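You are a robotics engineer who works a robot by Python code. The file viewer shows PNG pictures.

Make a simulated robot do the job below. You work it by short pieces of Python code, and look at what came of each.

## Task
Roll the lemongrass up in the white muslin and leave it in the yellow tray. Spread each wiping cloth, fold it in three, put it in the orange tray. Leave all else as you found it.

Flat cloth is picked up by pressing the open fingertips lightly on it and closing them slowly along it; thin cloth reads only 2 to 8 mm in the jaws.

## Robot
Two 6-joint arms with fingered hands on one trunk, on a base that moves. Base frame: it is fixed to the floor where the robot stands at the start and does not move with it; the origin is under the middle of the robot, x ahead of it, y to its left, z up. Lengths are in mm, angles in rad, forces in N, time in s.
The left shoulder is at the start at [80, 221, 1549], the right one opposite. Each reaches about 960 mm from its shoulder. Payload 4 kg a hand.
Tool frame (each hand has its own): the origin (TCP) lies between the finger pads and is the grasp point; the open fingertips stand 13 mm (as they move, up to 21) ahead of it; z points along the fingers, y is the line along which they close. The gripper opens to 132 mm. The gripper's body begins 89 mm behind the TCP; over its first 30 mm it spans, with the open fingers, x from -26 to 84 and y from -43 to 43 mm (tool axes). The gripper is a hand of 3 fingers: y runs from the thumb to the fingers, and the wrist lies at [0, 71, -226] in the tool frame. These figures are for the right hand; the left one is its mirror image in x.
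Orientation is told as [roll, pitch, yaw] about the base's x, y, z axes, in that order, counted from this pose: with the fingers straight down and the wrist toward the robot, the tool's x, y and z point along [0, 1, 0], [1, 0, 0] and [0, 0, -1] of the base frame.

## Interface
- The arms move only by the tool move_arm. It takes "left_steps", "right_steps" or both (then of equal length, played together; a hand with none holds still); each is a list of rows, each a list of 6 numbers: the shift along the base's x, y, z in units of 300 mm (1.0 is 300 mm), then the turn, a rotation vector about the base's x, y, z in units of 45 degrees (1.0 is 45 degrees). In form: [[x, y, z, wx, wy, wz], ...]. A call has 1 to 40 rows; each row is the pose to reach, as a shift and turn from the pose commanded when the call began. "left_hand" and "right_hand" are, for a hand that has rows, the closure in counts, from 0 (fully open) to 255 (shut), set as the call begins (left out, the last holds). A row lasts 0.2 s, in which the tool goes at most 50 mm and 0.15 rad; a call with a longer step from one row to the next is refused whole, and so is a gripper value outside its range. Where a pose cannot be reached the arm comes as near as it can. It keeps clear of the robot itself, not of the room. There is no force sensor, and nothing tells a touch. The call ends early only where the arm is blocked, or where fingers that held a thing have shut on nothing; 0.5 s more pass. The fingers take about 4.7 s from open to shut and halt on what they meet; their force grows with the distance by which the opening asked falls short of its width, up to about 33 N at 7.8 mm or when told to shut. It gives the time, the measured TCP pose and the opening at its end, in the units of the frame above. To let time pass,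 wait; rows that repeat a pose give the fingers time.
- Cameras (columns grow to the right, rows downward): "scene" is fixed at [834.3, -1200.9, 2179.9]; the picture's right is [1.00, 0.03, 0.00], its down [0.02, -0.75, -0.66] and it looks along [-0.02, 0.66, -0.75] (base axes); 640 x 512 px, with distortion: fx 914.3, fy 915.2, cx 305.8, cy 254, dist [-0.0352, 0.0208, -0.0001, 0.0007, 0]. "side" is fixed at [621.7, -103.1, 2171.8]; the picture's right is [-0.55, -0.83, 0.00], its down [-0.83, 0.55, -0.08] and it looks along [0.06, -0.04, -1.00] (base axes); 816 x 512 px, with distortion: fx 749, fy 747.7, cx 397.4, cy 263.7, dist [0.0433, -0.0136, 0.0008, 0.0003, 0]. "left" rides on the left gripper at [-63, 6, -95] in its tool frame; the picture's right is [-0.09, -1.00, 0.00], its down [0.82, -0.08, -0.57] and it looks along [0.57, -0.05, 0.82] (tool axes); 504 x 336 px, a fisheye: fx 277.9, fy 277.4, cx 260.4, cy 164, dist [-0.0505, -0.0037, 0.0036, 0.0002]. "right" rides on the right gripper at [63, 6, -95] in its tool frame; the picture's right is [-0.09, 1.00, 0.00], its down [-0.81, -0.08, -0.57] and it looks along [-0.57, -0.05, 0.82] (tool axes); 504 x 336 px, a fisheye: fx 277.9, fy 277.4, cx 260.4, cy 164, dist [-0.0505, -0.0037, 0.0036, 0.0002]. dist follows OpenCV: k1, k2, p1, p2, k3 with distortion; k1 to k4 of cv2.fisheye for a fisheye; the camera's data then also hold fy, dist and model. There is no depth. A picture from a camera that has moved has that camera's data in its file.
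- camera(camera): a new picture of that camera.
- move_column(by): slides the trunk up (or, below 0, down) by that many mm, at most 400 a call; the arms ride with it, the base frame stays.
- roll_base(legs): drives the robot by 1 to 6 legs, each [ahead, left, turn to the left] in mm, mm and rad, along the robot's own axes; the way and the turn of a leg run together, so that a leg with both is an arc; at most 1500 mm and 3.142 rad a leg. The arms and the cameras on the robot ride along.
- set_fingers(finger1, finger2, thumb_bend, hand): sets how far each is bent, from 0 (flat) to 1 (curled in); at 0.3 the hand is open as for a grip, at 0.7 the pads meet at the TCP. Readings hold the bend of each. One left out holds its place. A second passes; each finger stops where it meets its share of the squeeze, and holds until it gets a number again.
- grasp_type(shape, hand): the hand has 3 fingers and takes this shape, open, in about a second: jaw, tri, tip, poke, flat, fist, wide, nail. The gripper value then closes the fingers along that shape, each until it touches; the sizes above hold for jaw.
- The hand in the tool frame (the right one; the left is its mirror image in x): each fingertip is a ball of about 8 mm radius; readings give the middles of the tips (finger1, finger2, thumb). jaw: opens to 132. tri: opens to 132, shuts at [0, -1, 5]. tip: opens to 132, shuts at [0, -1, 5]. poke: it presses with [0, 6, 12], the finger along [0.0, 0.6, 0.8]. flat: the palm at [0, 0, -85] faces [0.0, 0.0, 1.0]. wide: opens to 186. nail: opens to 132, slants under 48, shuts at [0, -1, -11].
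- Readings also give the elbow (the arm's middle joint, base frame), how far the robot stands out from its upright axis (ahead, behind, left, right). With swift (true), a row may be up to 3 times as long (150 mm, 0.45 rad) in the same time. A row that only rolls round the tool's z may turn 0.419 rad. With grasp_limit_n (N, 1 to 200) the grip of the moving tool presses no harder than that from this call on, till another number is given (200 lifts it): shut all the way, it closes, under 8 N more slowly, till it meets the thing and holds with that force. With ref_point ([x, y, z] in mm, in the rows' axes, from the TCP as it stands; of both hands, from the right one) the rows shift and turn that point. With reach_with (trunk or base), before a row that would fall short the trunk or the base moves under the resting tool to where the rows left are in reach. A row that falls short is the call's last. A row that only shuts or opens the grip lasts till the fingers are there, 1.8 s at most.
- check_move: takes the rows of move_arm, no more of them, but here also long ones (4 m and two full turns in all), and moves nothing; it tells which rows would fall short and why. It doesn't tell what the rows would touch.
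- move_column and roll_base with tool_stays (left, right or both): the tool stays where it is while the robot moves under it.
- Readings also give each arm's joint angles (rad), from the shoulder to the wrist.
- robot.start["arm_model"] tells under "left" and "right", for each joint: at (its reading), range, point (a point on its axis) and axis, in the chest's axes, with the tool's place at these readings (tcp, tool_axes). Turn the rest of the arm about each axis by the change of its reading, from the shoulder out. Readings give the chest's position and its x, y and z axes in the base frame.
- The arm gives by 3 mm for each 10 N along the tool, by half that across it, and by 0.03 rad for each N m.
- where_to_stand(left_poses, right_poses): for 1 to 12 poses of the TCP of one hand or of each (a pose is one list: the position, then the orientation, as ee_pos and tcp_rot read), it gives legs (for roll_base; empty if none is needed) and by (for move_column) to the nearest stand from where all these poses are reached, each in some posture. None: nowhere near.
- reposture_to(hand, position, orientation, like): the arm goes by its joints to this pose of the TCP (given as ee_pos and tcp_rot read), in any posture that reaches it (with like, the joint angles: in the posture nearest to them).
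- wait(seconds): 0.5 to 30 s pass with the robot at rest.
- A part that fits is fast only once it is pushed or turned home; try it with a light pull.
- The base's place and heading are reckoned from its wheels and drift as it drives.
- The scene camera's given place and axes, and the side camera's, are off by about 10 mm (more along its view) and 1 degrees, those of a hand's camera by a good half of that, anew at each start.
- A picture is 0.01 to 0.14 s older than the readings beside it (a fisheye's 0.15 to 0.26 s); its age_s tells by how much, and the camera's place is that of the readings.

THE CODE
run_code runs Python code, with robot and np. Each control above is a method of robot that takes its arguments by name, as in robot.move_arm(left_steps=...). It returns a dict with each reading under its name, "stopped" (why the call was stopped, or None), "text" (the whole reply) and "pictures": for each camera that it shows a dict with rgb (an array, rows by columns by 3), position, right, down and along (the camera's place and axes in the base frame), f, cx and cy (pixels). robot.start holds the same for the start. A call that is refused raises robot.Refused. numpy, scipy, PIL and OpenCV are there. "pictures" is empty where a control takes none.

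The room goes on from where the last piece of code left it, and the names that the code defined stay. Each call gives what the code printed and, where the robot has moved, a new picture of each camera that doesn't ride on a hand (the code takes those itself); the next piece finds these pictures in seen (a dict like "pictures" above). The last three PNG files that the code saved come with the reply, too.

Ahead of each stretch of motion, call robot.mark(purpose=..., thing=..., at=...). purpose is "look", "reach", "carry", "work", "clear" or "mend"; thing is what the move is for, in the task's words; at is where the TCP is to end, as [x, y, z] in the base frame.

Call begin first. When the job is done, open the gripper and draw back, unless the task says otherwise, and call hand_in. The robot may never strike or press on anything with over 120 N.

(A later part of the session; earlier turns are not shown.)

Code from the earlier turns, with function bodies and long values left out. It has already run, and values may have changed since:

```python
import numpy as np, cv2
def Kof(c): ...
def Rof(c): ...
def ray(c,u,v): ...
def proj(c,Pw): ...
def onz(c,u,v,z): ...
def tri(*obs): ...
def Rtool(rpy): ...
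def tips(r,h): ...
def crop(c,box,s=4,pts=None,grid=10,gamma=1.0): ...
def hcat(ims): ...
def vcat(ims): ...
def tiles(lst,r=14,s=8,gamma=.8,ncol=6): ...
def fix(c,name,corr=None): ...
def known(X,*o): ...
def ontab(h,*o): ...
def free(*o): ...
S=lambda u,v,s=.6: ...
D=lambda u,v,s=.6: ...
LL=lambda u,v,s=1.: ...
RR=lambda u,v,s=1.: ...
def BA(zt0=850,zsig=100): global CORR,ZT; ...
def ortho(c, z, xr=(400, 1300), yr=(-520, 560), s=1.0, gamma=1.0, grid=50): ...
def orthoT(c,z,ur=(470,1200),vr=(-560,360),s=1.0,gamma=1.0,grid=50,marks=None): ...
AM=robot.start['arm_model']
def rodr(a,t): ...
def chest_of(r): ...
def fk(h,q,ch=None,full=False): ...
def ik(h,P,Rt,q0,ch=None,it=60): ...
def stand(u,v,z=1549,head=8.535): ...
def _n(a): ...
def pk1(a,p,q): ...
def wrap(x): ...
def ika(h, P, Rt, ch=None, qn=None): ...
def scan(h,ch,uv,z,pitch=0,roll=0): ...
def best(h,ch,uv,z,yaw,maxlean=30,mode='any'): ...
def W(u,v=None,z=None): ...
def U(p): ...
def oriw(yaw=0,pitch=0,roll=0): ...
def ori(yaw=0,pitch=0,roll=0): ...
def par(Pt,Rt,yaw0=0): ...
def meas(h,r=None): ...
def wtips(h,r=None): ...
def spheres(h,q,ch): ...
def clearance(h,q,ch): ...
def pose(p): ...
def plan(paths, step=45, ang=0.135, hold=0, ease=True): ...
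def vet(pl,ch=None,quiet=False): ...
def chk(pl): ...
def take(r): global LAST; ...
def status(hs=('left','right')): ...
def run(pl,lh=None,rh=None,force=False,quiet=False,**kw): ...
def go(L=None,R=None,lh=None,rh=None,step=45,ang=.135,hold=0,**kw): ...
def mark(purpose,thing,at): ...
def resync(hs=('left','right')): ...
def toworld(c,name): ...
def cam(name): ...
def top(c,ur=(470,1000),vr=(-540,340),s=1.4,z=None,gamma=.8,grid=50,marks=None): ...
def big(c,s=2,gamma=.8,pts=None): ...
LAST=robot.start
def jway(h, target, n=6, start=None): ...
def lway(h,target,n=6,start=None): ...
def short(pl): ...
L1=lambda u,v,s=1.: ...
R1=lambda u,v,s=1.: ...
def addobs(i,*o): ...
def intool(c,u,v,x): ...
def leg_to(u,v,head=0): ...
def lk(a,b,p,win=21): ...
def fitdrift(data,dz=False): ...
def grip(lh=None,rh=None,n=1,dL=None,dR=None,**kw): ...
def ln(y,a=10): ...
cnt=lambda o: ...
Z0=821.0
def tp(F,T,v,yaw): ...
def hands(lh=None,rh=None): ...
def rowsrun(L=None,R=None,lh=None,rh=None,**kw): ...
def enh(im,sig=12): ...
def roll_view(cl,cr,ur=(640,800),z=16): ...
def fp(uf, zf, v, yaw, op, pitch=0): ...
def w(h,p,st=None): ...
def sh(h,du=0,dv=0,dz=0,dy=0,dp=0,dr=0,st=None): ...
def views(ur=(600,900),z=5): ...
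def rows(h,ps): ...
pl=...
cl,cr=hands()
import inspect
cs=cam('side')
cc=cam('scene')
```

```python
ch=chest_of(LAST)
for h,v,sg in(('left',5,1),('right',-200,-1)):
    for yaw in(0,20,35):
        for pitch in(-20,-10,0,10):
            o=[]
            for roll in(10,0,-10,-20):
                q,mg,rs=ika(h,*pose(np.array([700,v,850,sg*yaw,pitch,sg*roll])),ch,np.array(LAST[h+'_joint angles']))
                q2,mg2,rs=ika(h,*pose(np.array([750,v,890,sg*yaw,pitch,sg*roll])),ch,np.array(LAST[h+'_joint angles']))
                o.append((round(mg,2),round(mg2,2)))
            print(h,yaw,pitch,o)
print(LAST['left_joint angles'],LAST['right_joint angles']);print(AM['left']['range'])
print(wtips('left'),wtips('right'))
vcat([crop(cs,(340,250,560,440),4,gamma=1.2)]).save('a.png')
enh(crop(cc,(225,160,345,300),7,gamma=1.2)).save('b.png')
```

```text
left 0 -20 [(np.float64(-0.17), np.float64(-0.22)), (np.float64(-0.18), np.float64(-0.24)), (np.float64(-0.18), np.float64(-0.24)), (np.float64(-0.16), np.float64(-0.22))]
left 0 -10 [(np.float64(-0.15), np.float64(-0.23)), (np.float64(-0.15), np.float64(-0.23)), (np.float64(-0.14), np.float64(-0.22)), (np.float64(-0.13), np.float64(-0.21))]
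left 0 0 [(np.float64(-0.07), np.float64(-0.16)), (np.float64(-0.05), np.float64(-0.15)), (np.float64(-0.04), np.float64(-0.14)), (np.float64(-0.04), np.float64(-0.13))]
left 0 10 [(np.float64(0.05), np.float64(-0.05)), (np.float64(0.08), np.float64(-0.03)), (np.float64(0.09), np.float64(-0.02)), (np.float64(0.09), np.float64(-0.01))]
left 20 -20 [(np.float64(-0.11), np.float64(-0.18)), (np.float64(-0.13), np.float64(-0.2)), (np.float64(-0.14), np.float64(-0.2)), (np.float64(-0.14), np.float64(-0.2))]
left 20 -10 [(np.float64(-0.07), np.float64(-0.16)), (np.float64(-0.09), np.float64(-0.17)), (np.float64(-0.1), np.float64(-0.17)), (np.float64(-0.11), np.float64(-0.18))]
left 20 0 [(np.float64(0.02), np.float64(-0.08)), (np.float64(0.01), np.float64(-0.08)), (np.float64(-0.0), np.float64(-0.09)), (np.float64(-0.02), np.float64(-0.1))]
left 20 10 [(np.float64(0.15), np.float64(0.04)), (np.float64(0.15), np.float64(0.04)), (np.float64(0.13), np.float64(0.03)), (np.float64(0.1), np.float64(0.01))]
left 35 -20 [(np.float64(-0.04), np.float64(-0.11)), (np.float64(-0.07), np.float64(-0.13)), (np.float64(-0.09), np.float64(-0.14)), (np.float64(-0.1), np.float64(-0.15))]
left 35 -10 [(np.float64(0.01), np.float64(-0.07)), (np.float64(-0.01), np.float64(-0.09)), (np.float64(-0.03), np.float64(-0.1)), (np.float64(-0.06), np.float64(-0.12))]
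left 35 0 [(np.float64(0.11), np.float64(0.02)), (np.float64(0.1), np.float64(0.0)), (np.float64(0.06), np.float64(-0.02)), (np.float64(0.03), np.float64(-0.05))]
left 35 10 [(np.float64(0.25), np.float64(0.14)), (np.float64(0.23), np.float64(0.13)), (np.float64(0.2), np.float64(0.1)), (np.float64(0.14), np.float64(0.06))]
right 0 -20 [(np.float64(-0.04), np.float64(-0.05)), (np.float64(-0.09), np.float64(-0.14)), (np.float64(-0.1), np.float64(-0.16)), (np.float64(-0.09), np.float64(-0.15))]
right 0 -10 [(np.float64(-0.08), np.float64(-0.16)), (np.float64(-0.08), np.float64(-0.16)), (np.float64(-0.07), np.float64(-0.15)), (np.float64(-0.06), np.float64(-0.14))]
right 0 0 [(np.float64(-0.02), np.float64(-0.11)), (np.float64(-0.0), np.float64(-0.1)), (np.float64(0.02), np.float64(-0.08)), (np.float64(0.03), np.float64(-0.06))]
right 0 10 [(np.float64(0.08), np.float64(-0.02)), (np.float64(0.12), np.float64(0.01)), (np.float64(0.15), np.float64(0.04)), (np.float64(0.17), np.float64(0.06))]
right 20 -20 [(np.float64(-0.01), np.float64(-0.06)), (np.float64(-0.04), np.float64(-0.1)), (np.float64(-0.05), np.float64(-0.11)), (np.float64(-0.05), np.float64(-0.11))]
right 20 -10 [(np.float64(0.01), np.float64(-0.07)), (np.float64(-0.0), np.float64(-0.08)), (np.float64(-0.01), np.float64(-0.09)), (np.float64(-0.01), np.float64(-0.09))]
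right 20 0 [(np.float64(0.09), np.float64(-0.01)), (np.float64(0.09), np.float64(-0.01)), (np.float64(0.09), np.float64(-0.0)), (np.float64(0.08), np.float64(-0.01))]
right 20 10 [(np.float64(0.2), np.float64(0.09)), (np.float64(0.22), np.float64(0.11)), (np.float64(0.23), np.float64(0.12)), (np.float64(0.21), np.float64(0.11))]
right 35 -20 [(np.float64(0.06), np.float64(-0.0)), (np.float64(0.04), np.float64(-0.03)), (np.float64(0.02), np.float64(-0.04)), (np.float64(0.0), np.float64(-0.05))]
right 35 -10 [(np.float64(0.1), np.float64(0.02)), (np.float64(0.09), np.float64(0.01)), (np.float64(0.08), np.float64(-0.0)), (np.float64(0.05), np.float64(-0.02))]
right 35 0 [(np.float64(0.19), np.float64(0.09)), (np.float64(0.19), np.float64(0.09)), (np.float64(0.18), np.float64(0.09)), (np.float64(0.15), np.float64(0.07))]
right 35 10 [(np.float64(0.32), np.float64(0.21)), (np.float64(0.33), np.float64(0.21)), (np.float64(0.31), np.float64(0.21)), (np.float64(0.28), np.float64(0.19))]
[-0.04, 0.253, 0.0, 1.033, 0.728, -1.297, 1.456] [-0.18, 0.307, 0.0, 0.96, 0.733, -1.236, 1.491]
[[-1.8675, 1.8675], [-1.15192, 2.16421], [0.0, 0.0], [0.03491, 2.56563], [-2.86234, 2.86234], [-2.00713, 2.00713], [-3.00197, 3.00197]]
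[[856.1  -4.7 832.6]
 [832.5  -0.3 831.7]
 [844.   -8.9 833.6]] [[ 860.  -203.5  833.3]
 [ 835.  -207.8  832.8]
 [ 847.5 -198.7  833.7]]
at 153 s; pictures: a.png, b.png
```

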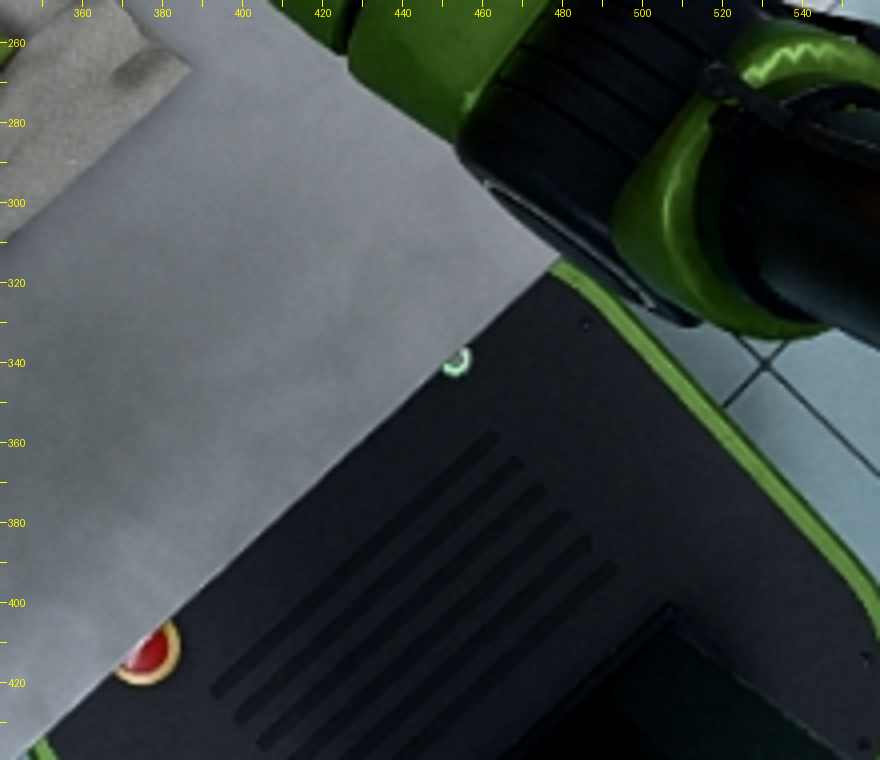

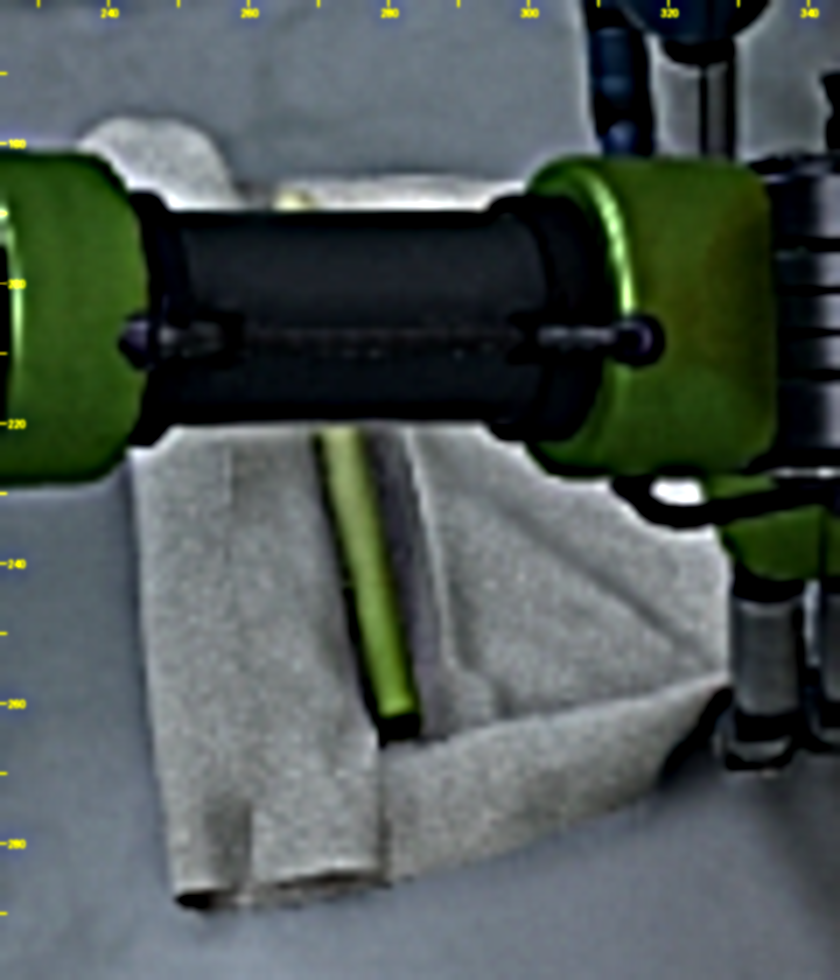

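```python
def thumbpose(T,yaw,pitch,roll,op,st=None):
    R=oriw(yaw,pitch,roll);P=np.array(T,float)-R@np.array([0,-(op+17.5)/2,4.5])
    return tuple(P)+(yaw,pitch,roll)+(() if st is None else (st,))
tL=thumbpose((640,25,Z0+45),10,18,0,40);tR=thumbpose((665,-200,Z0+55),-10,18,0,40)
print(np.round(tL),np.round(tR))
L=[sh('left',0,0,4,st=2),sh('left',-3,0,35,dy=-4),(745,15,915,50,10,0),tL]
R=[sh('right',0,0,4),sh('right',-3,0,35,dy=4),(755,-210,915,-50,10,0),tR]
pl=plan({'left':L,'right':R});vet(pl);short(pl)
```

```text
[666.  30. 879.  10.  18.   0.] [ 691. -205.  889.  -10.   18.    0.]
left: 14 rows, limit margin(row,joint) (np.float64(0.098), 10, 5), reach 59, dq 0.14, clear 69 wrist/shelf, q [-0.16, -0.27, 0.0, 1.76, 0.18, -1.85, 0.34]
right: 14 rows, limit margin(row,joint) (np.float64(0.169), 12, 5), reach 48, dq 0.15, clear -4 wrist/shelf, q [-0.43, -0.13, 0.0, 1.67, 0.27, -1.83, 0.62]
arm-arm 70
at 153 s; pictures: scene, side
```

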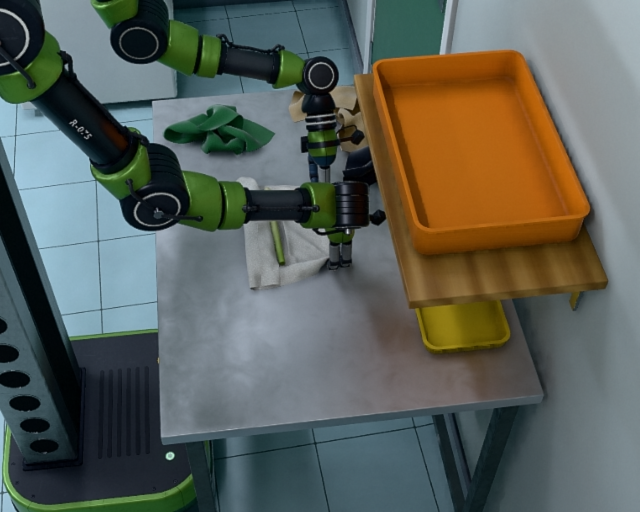

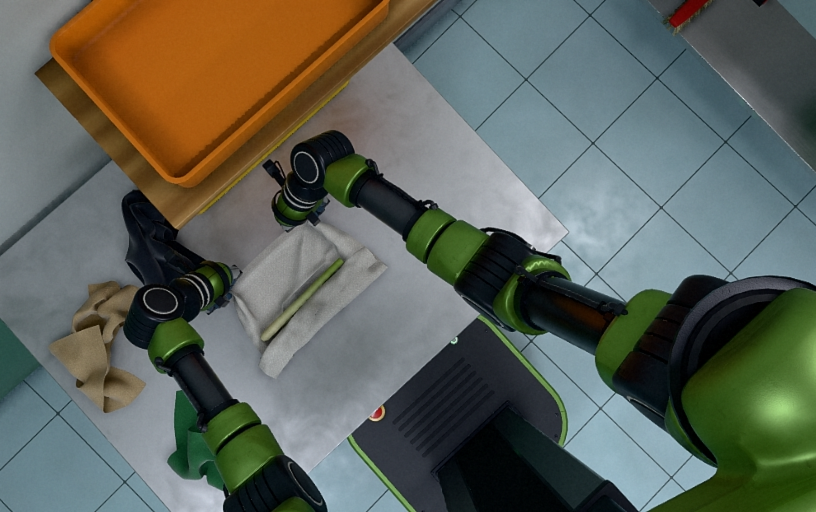

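```python
L=[sh('left',0,0,3,st=1.2),sh('left',-4,0,28,dy=-2,dp=7),(745,15,905,50,13,0),tL]
R=[sh('right',0,0,3),sh('right',-4,0,28,dy=2,dp=7),(755,-210,905,-50,13,0),tR]
pl=plan({'left':L,'right':R});ok=vet(pl)
if ok:
    mark('reach','white muslin',tL)
    run(pl,cnt(40),cnt(40))
    cl,cr=hands();roll_view(cl,cr,(620,880),12)
```

```text
left: 15 rows, limit margin(row,joint) (np.float64(0.133), 12, 5), reach 59, dq 0.18, clear 79 wrist/shelf, q [-0.16, -0.27, 0.0, 1.76, 0.18, -1.85, 0.34]
right: 15 rows, limit margin(row,joint) (np.float64(0.176), 14, 5), reach 47, dq 0.19, clear 17 wrist/shelf, q [-0.43, -0.13, 0.0, 1.67, 0.27, -1.83, 0.62]
arm-arm 70
left: 15 rows, limit margin(row,joint) (np.float64(0.133), 12, 5), reach 59, dq 0.18, clear 79 wrist/shelf, q [-0.16, -0.27, 0.0, 1.76, 0.18, -1.85, 0.34]
right: 15 rows, limit margin(row,joint) (np.float64(0.176), 14, 5), reach 47, dq 0.19, clear 17 wrist/shelf, q [-0.43, -0.13, 0.0, 1.67, 0.27, -1.83, 0.62]
arm-arm 70
t 156.3 chest [ 311.2 -134.5 1549.6]
 left at [667.1  30.6 878.8   9.9  17.8  -0.2] err [ 1.6  0.6 -0.2 -0.1 -0.2 -0.2] open 39.8 bend [0.58, 0.58, 0.58] tipz [53.4 51.7 36.4]
 right at [ 691.6 -205.4  888.   -10.    18.    -0. ] err [ 1.1 -0.4 -1.  -0.  -0.  -0. ] open 40.9 bend [0.58, 0.58, 0.58] tipz [62.3 61.  45.7]
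at 156 s; pictures: scene, side, a.png, b.png, c.png
```

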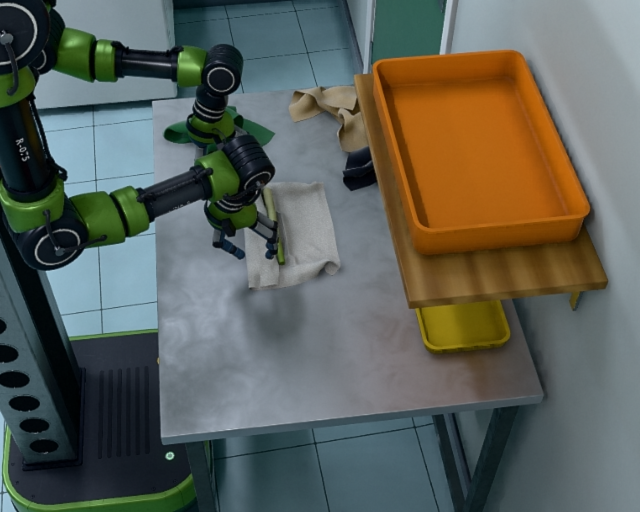

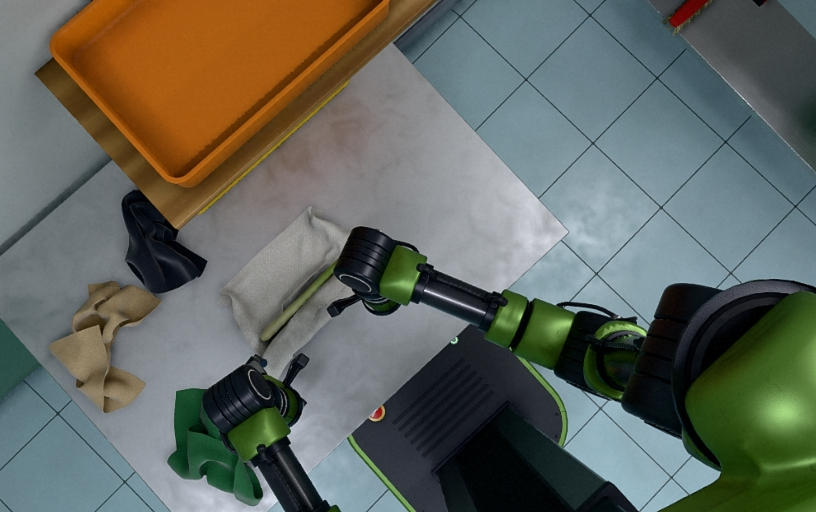

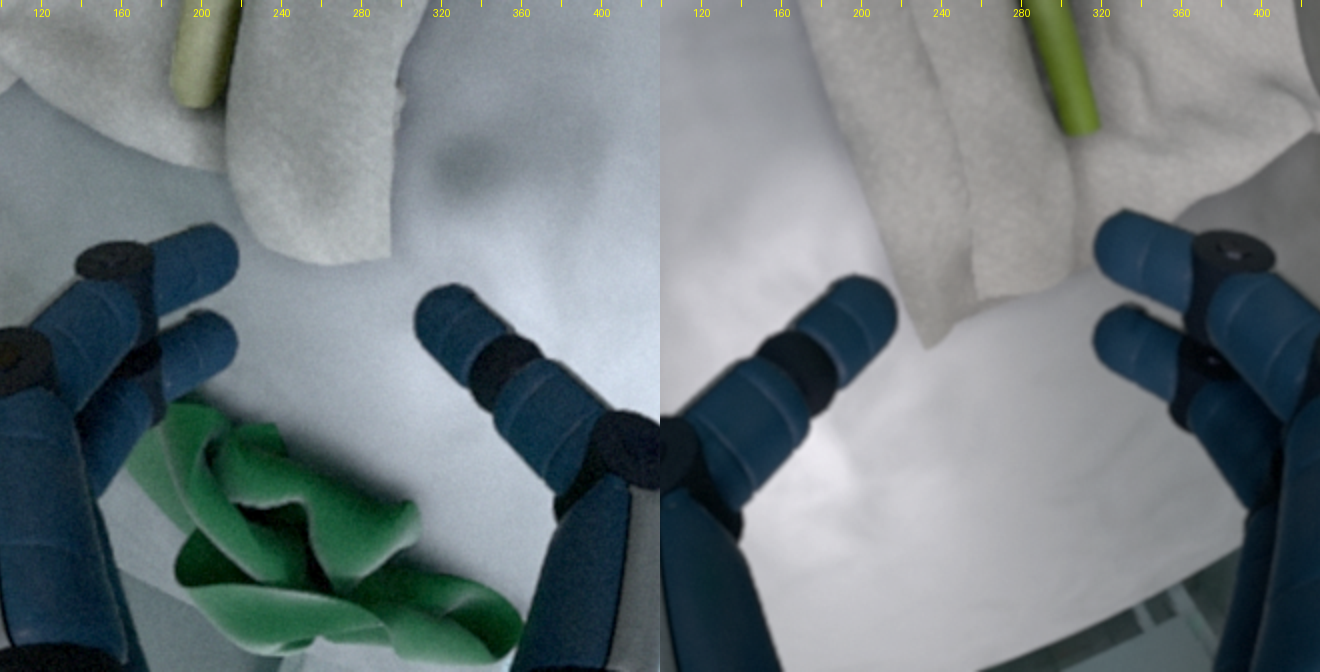

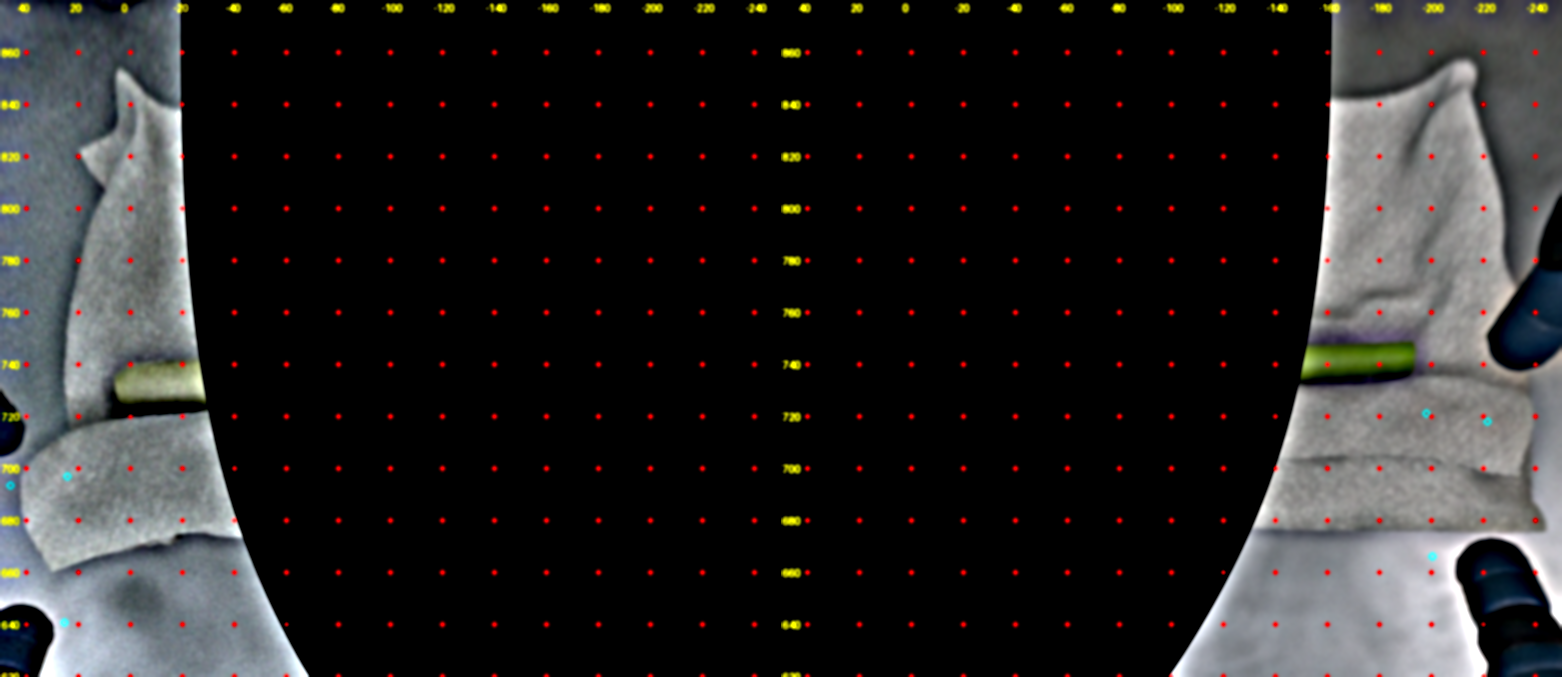

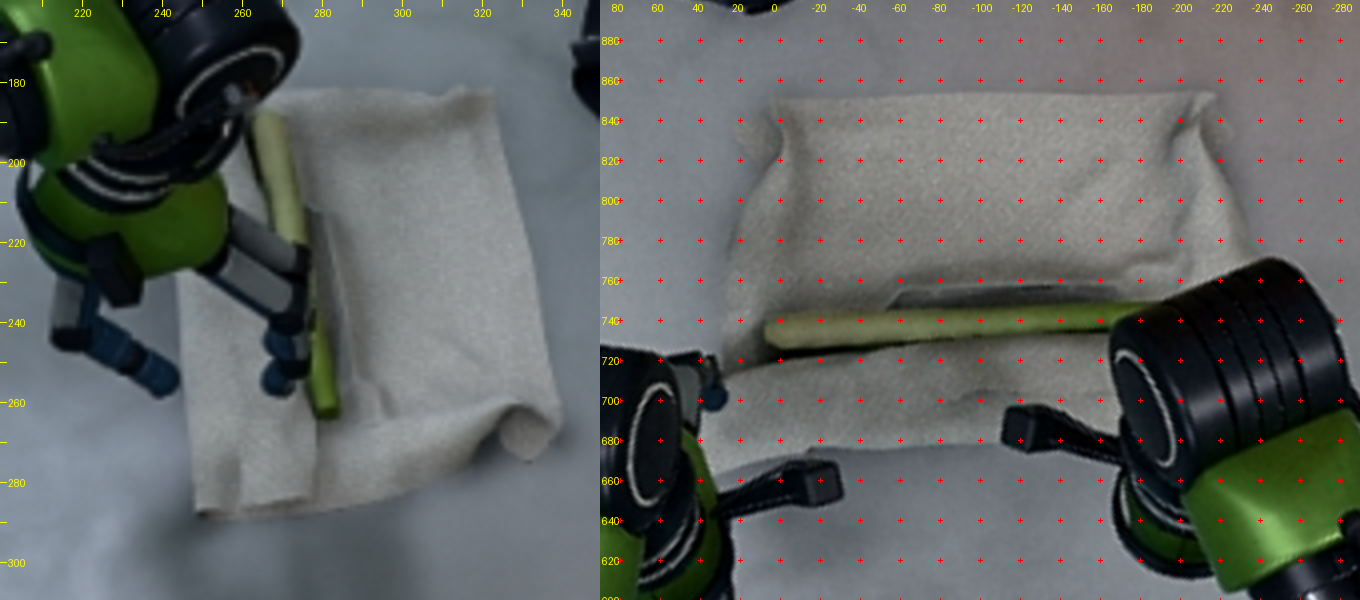

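```python
def bp(c,u,v,z): 
    p=proj(c,np.array([[u,v,Z0+z]]))[0];return (c,p[0],p[1])
print('EL',tri(bp(cl,660.5,30,12),bp(cs,666.5,33,10)))
print('ER',tri(bp(cr,697,-232,12),(cc,259.5,284.5)))
print('KR',tri(bp(cr,730,-238,12),(cc,277.5,283.3)))
print('rearR',tri(bp(cr,676,-243.5,12),(cc,249,287)))
enh(crop(cl,(180,0,340,160),6,gamma=1.1)).save('a.png')
enh(crop(cr,(160,0,340,190),5,gamma=1.1)).save('b.png')
cs2=cam('side');enh(top(cs,(650,780),(-260,60),4.5,Z0+14,1.0,0)).save('c.png')
```

```text
EL (array([663.8,  33.8, 825. ]), [3.0, 3.0])
ER (array([ 697.3, -236.3,  825.6]), [0.7, 0.7])
KR (array([ 730.8, -240.4,  829.1]), [0.6, 0.6])
rearR (array([ 676.2, -244.5,  831.5]), [0.2, 0.2])
at 156 s; pictures: a.png, b.png, c.png
```

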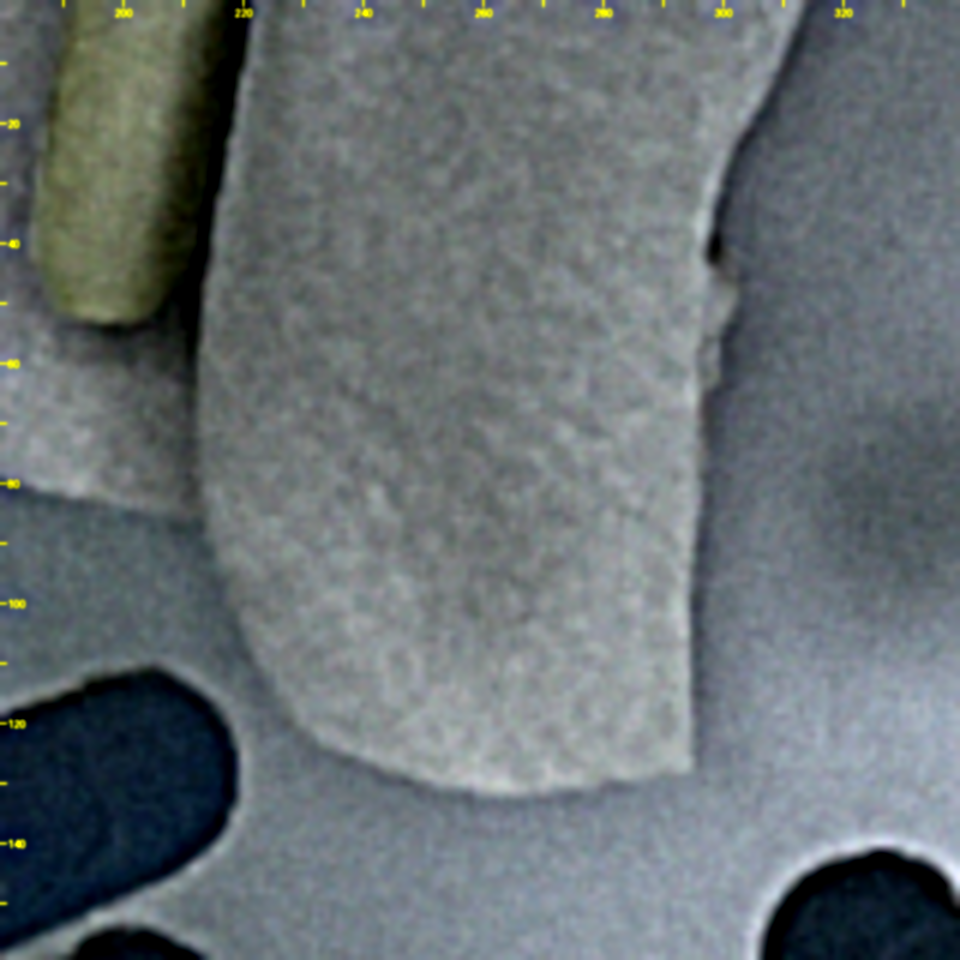

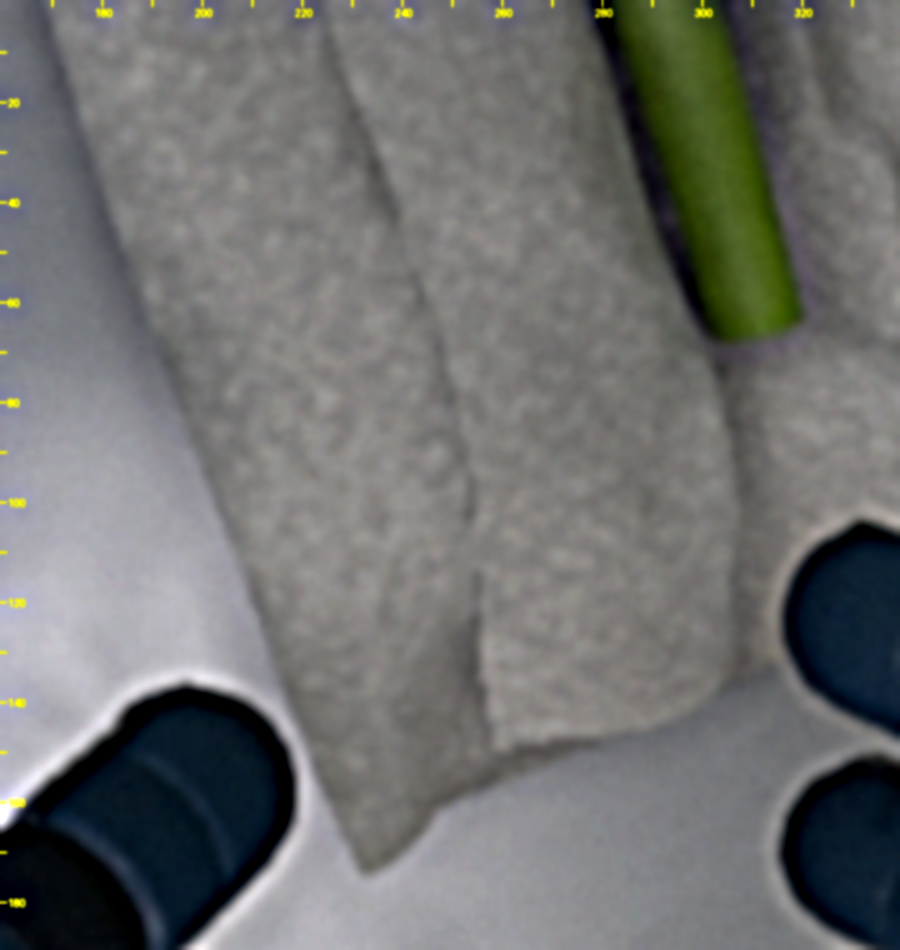

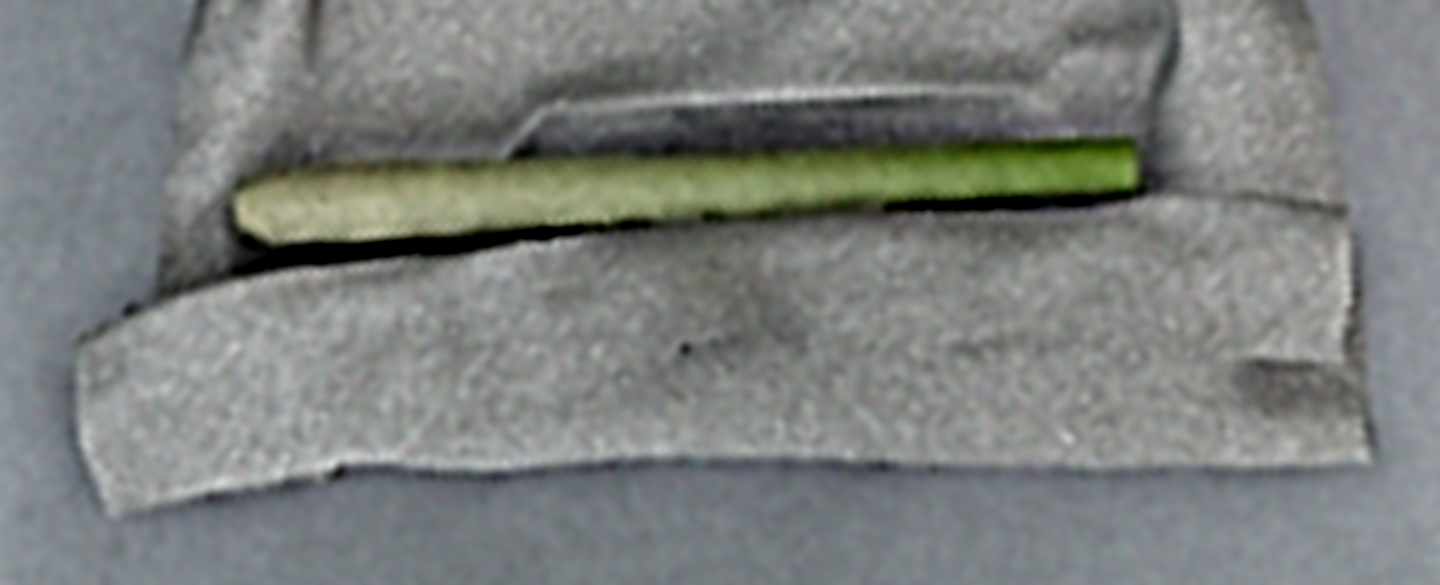

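```python
pts=[(294.5,127.5),(280,130),(262,132),(245,129),(230,121),(220,103),(213,80),(213,60),(295,100),(296,70),(297,40),(303,20),(311,0),(212,85),(181,81)]
ims=[]
for z in(4,14,24):
    P=np.array([onz(cl,x,y,Z0+z) for x,y in pts])
    print(z,np.round(P[:,:2]).tolist())
    ims.append(vcat([crop(cc,(225,168,275,195),10,proj(cc,P),gamma=1.2),crop(cs,(250,340,300,385),10,proj(cs,P),gamma=1.2)]))
hcat(ims).save('a.png')
print(cl['position'],cs['position'],cc['position'])
```

```text
4 [[661.0, 34.0], [669.0, 39.0], [679.0, 45.0], [690.0, 48.0], [702.0, 46.0], [711.0, 36.0], [719.0, 23.0], [722.0, 10.0], [666.0, 17.0], [671.0, -1.0], [676.0, -18.0], [676.0, -30.0], [676.0, -43.0], [719.0, 26.0], [742.0, 30.0]]
14 [[660.0, 29.0], [668.0, 34.0], [678.0, 40.0], [688.0, 42.0], [699.0, 41.0], [707.0, 32.0], [715.0, 19.0], [718.0, 7.0], [665.0, 14.0], [670.0, -3.0], [675.0, -19.0], [675.0, -31.0], [674.0, -43.0], [715.0, 22.0], [737.0, 26.0]]
24 [[660.0, 25.0], [667.0, 29.0], [676.0, 35.0], [686.0, 37.0], [696.0, 35.0], [704.0, 27.0], [711.0, 15.0], [714.0, 4.0], [665.0, 10.0], [669.0, -5.0], [673.0, -20.0], [674.0, -31.0], [673.0, -42.0], [711.0, 18.0], [731.0, 22.0]]
[655.2 -36.3 980.7] [ 596.8 -193.2 2175.4] [  647.3 -1301.9  2174.1]
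at 156 s; pictures: a.png
```

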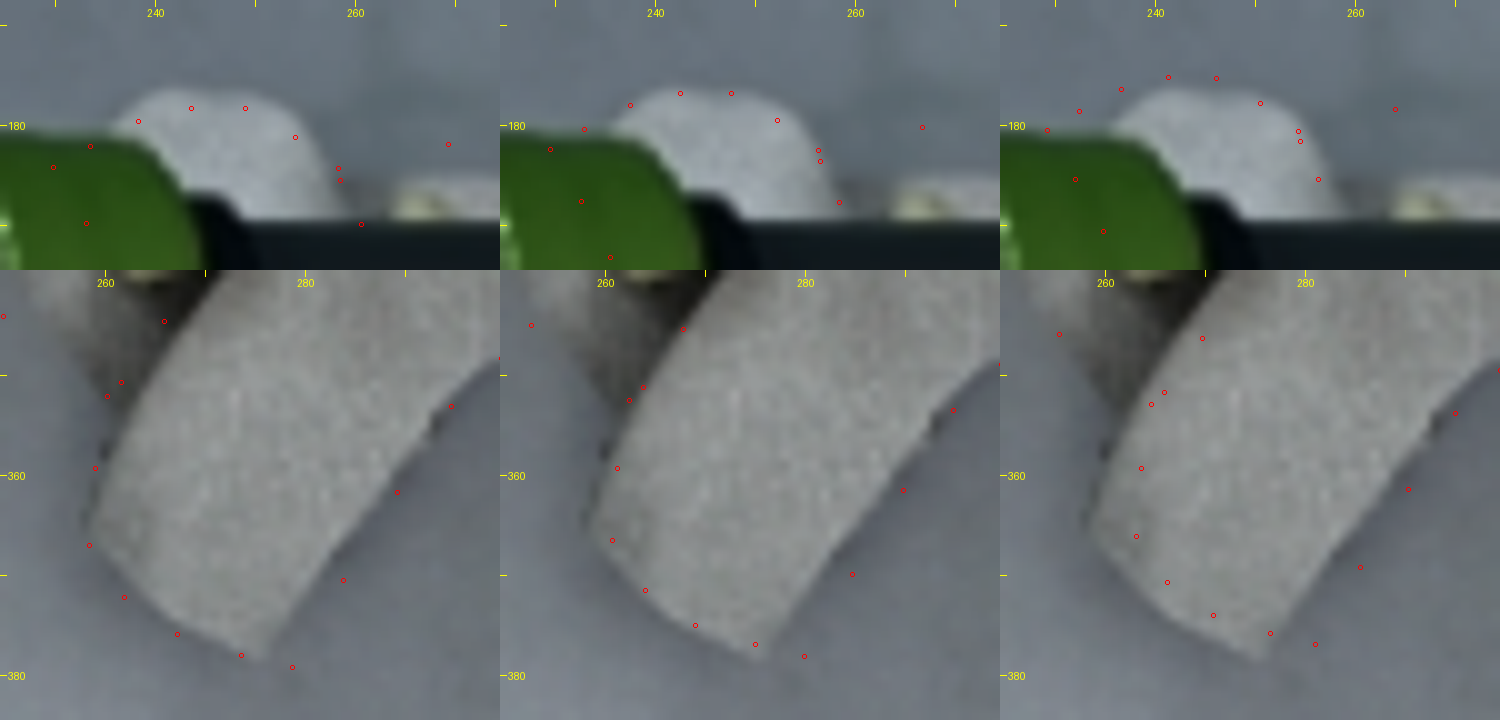

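```python
cl0=cl
tL=w('left',thumbpose((648,6,Z0+10),5,25,0,40))
mark('reach','white muslin',tL)
go(L=[tL],step=25)
print(wtips('left'))
cl=cam('left')
hcat([enh(crop(cl,(170,40,370,240),4,gamma=1.1)),crop(cl,(170,40,370,240),4,gamma=1.1)]).save('a.png')
```

```text
left: 2 rows, limit margin(row,joint) (np.float64(0.267), 0, 5), reach 184, dq 0.11, clear 85 palm/table, q [-0.28, -0.28, 0.0, 1.67, 0.12, -1.63, 0.35]
t 157.2 chest [ 311.1 -134.5 1549.6]
 left at [671.8   9.  847.4   5.   24.6   0.1] err [ 1.   0.5  0.1  0.  -0.4  0.1] open 39.8 bend [0.58, 0.58, 0.58] tipz [25.1 24.   1.8]
[[700.   -0.1 855. ]
 [698.7  22.3 853.9]
 [646.7   6.2 831.6]]
at 157 s; pictures: scene, side, a.png
```

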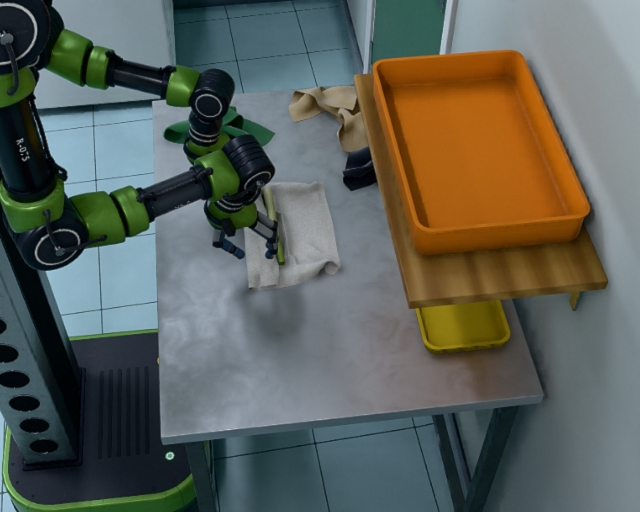

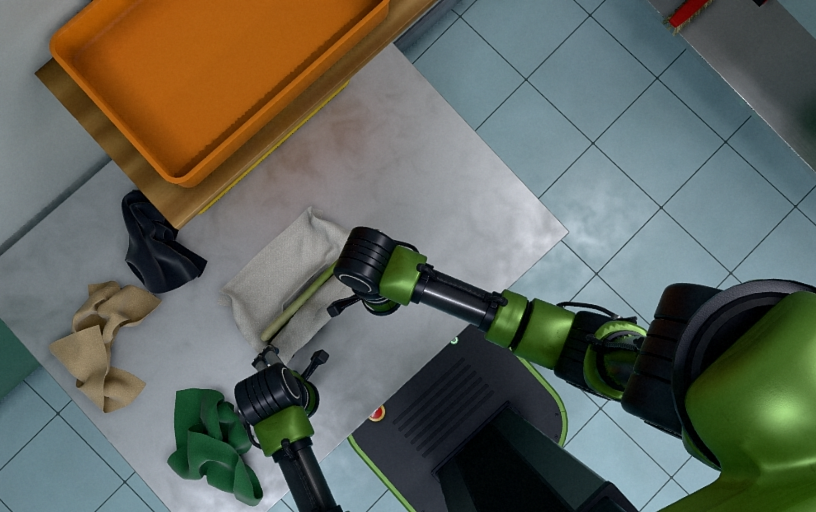

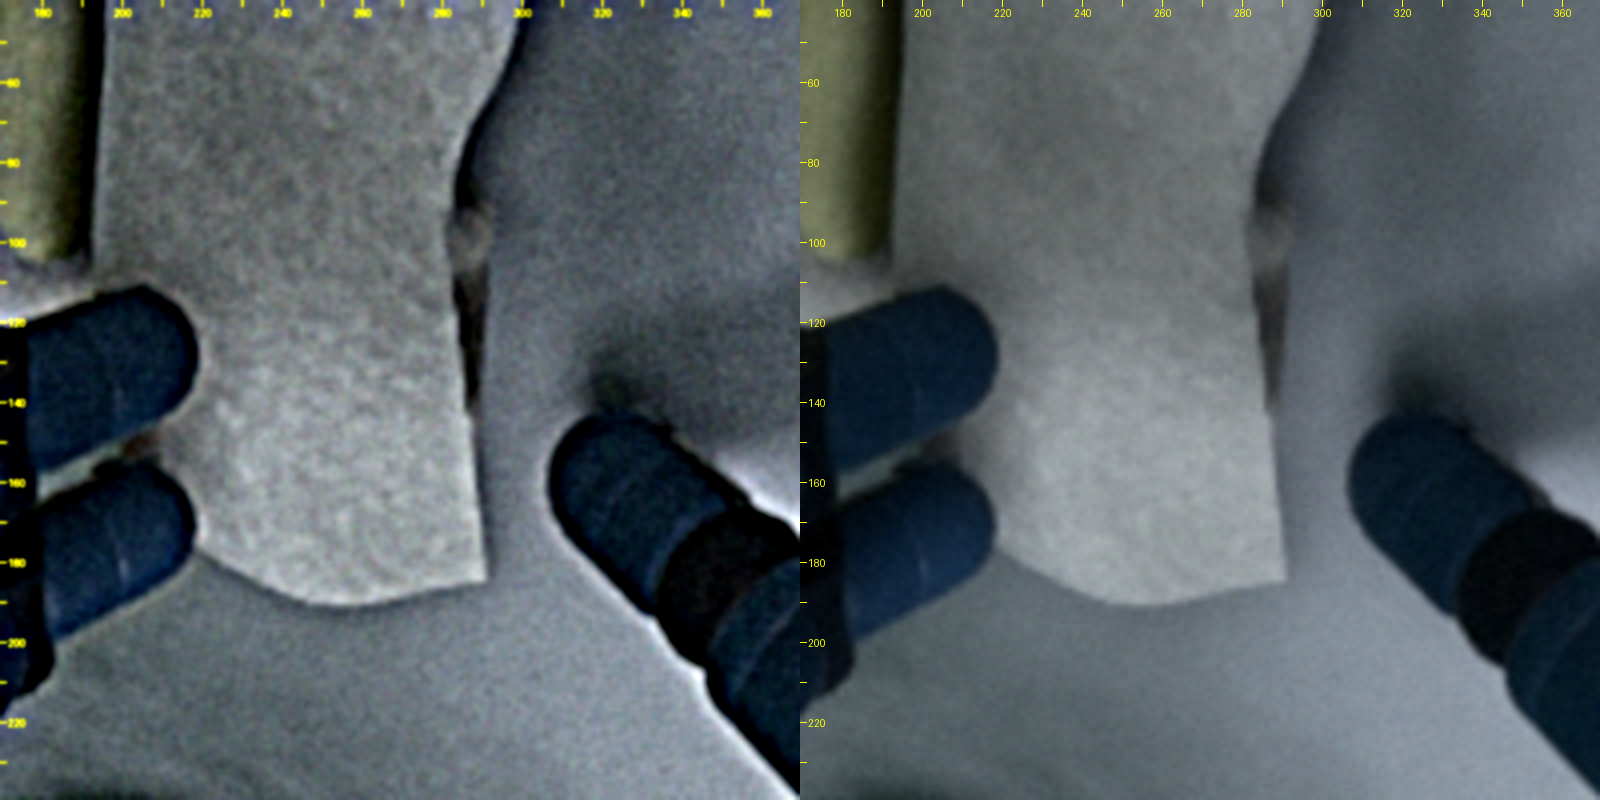

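```python
print(tri((cl,291,184.5),(cl0,294.7,127.7)),tri((cl,291,184.5),(cl0,294.7,127.7),bp(cs,666.5,33,10)))
print('bulge',tri((cl,290,98),(cl0,300,50)))
E1=[(291,184.5),(288.5,160),(286.3,140),(283.8,120),(282,100),(283.5,80),(290,66),(297,50)]
ims=[]
for z in(5,12,19):
    P=np.array([onz(cl,x,y,Z0+z) for x,y in E1]);print(z,np.round(P[:,:2]).tolist())
    ims.append(enh(crop(cl0,(270,0,320,140),7,proj(cl0,P),gamma=1.1)))
hcat(ims).save('a.png')
print([np.round(onz(cl,x,y,Z0+4)) for x,y in((291,110),(289,130),(287.5,142))],cl['position'])
print(proj(cl,wtips('left')))
```

```text
(array([660.8,  37.5, 817. ]), [0.2, 0.2]) (array([662.7,  35.5, 820.1]), [2.5, 2.0, 4.4])
bulge (array([674.1, -11.4, 815.3]), [0.2, 0.2])
5 [[659.0, 31.0], [664.0, 17.0], [668.0, 6.0], [672.0, -4.0], [675.0, -13.0], [677.0, -23.0], [675.0, -30.0], [674.0, -39.0]]
12 [[658.0, 25.0], [663.0, 12.0], [667.0, 2.0], [670.0, -7.0], [673.0, -16.0], [675.0, -25.0], [673.0, -32.0], [672.0, -40.0]]
19 [[657.0, 20.0], [662.0, 8.0], [665.0, -2.0], [669.0, -10.0], [671.0, -19.0], [673.0, -27.0], [671.0, -34.0], [670.0, -41.0]]
[array([670.,  -9., 825.]), array([668.,   1., 825.]), array([668.,   8., 825.])] [642.7 -59.7 944.5]
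[[200.3 129.3]
 [201.1 169.9]
 [324.5 161. ]]
at 157 s; pictures: a.png
```

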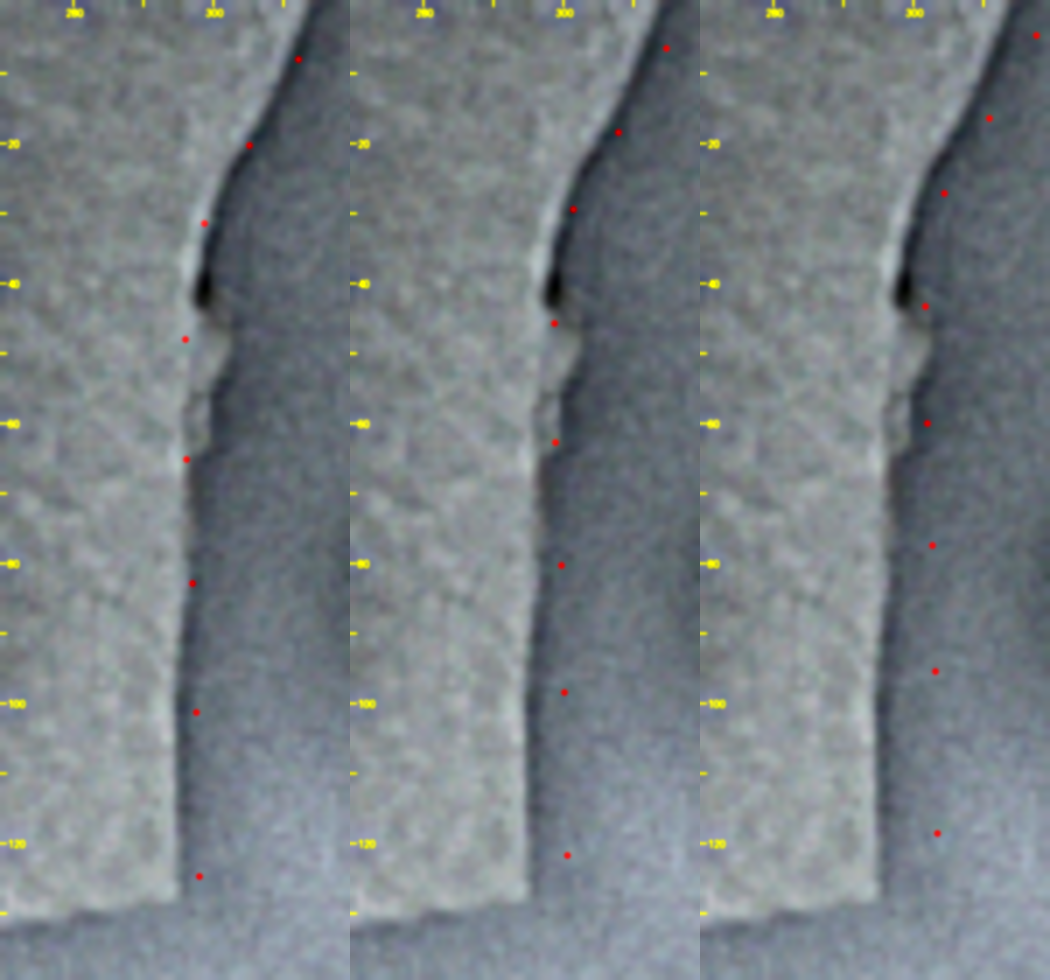

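```python
a=w('left',thumbpose((660,-1,Z0+9),5,25,0,40),6);b=w('left',thumbpose((668,-2,Z0+10),5,25,0,40),5);c=w('left',thumbpose((671,-2,Z0+20),5,25,0,40),5)
mark('work','white muslin',c)
go(L=[a,b,c])
print(wtips('left'))
cl=cam('left')
hcat([enh(crop(cl,(170,20,400,250),3.5,gamma=1.1)),crop(cl,(170,20,400,250),3.5,gamma=1.1)]).save('a.png')
```

```text
left: 7 rows, limit margin(row,joint) (np.float64(0.339), 6, 5), reach 173, dq 0.01, clear 84 palm/table, q [-0.28, -0.23, 0.0, 1.66, 0.13, -1.67, 0.36]
t 159.0 chest [ 311.2 -134.6 1549.6]
 left at [695.7   0.8 857.    5.   24.6  -0. ] err [ 1.8  0.3 -0.3 -0.  -0.4 -0. ] open 39.8 bend [0.58, 0.58, 0.58] tipz [34.8 33.6 11.4]
[[723.8  -8.3 864.6]
 [722.6  14.1 863.5]
 [670.6  -2.1 841.2]]
Traceback (most recent call last):
  File "code75", line 6, in <module>
    hcat([enh(crop(cl,(170,20,400,250),3.5,gamma=1.1)),crop(cl,(170,20,400,250),3.5,gamma=1.1)]).save('a.png')
              ~~~~^^^^^^^^^^^^^^^^^^^^^^^^^^^^^^^^^^^
  File "code3", line 12, in crop
    im=Image.fromarray(a).crop(box).resize(((x1-x0)*s,(y1-y0)*s),Image.BICUBIC)
TypeError: 'float' object cannot be interpreted as an integer
at 159 s; pictures: scene, side
```

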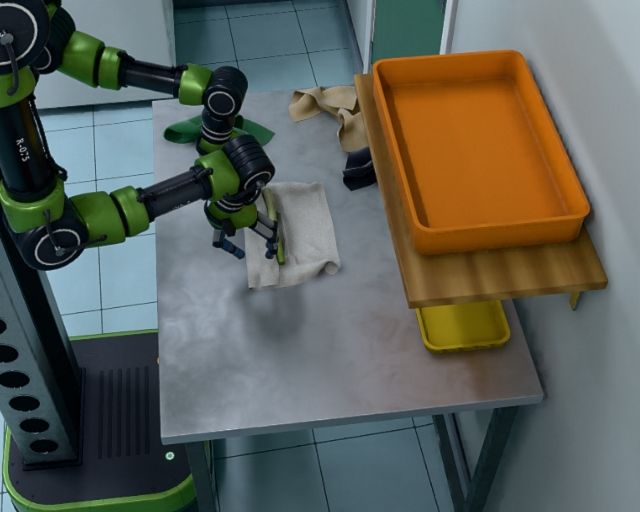

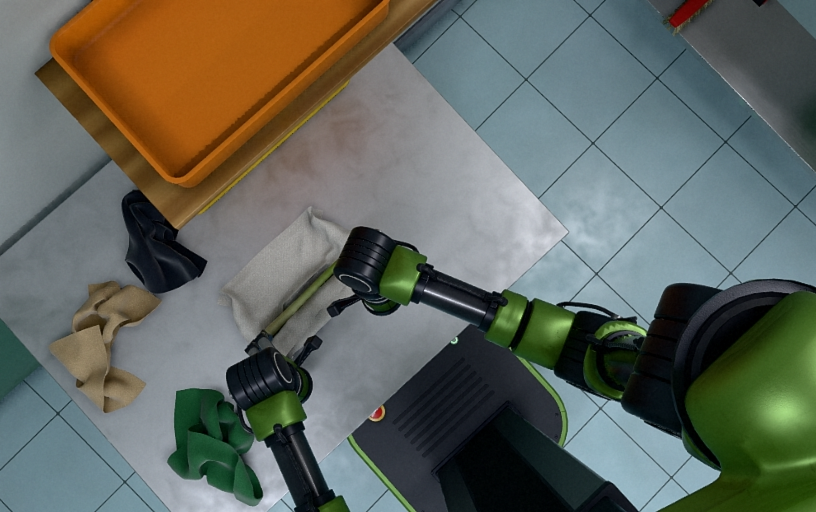

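```python
def look(h,box=(150,0,400,250),s=3,name='a.png'):
    c=cam(h);hcat([enh(crop(c,box,s,gamma=1.1)),crop(c,box,s,gamma=1.1)]).save(name);return c
cl=look('left')
```

```text
at 159 s; pictures: a.png
```

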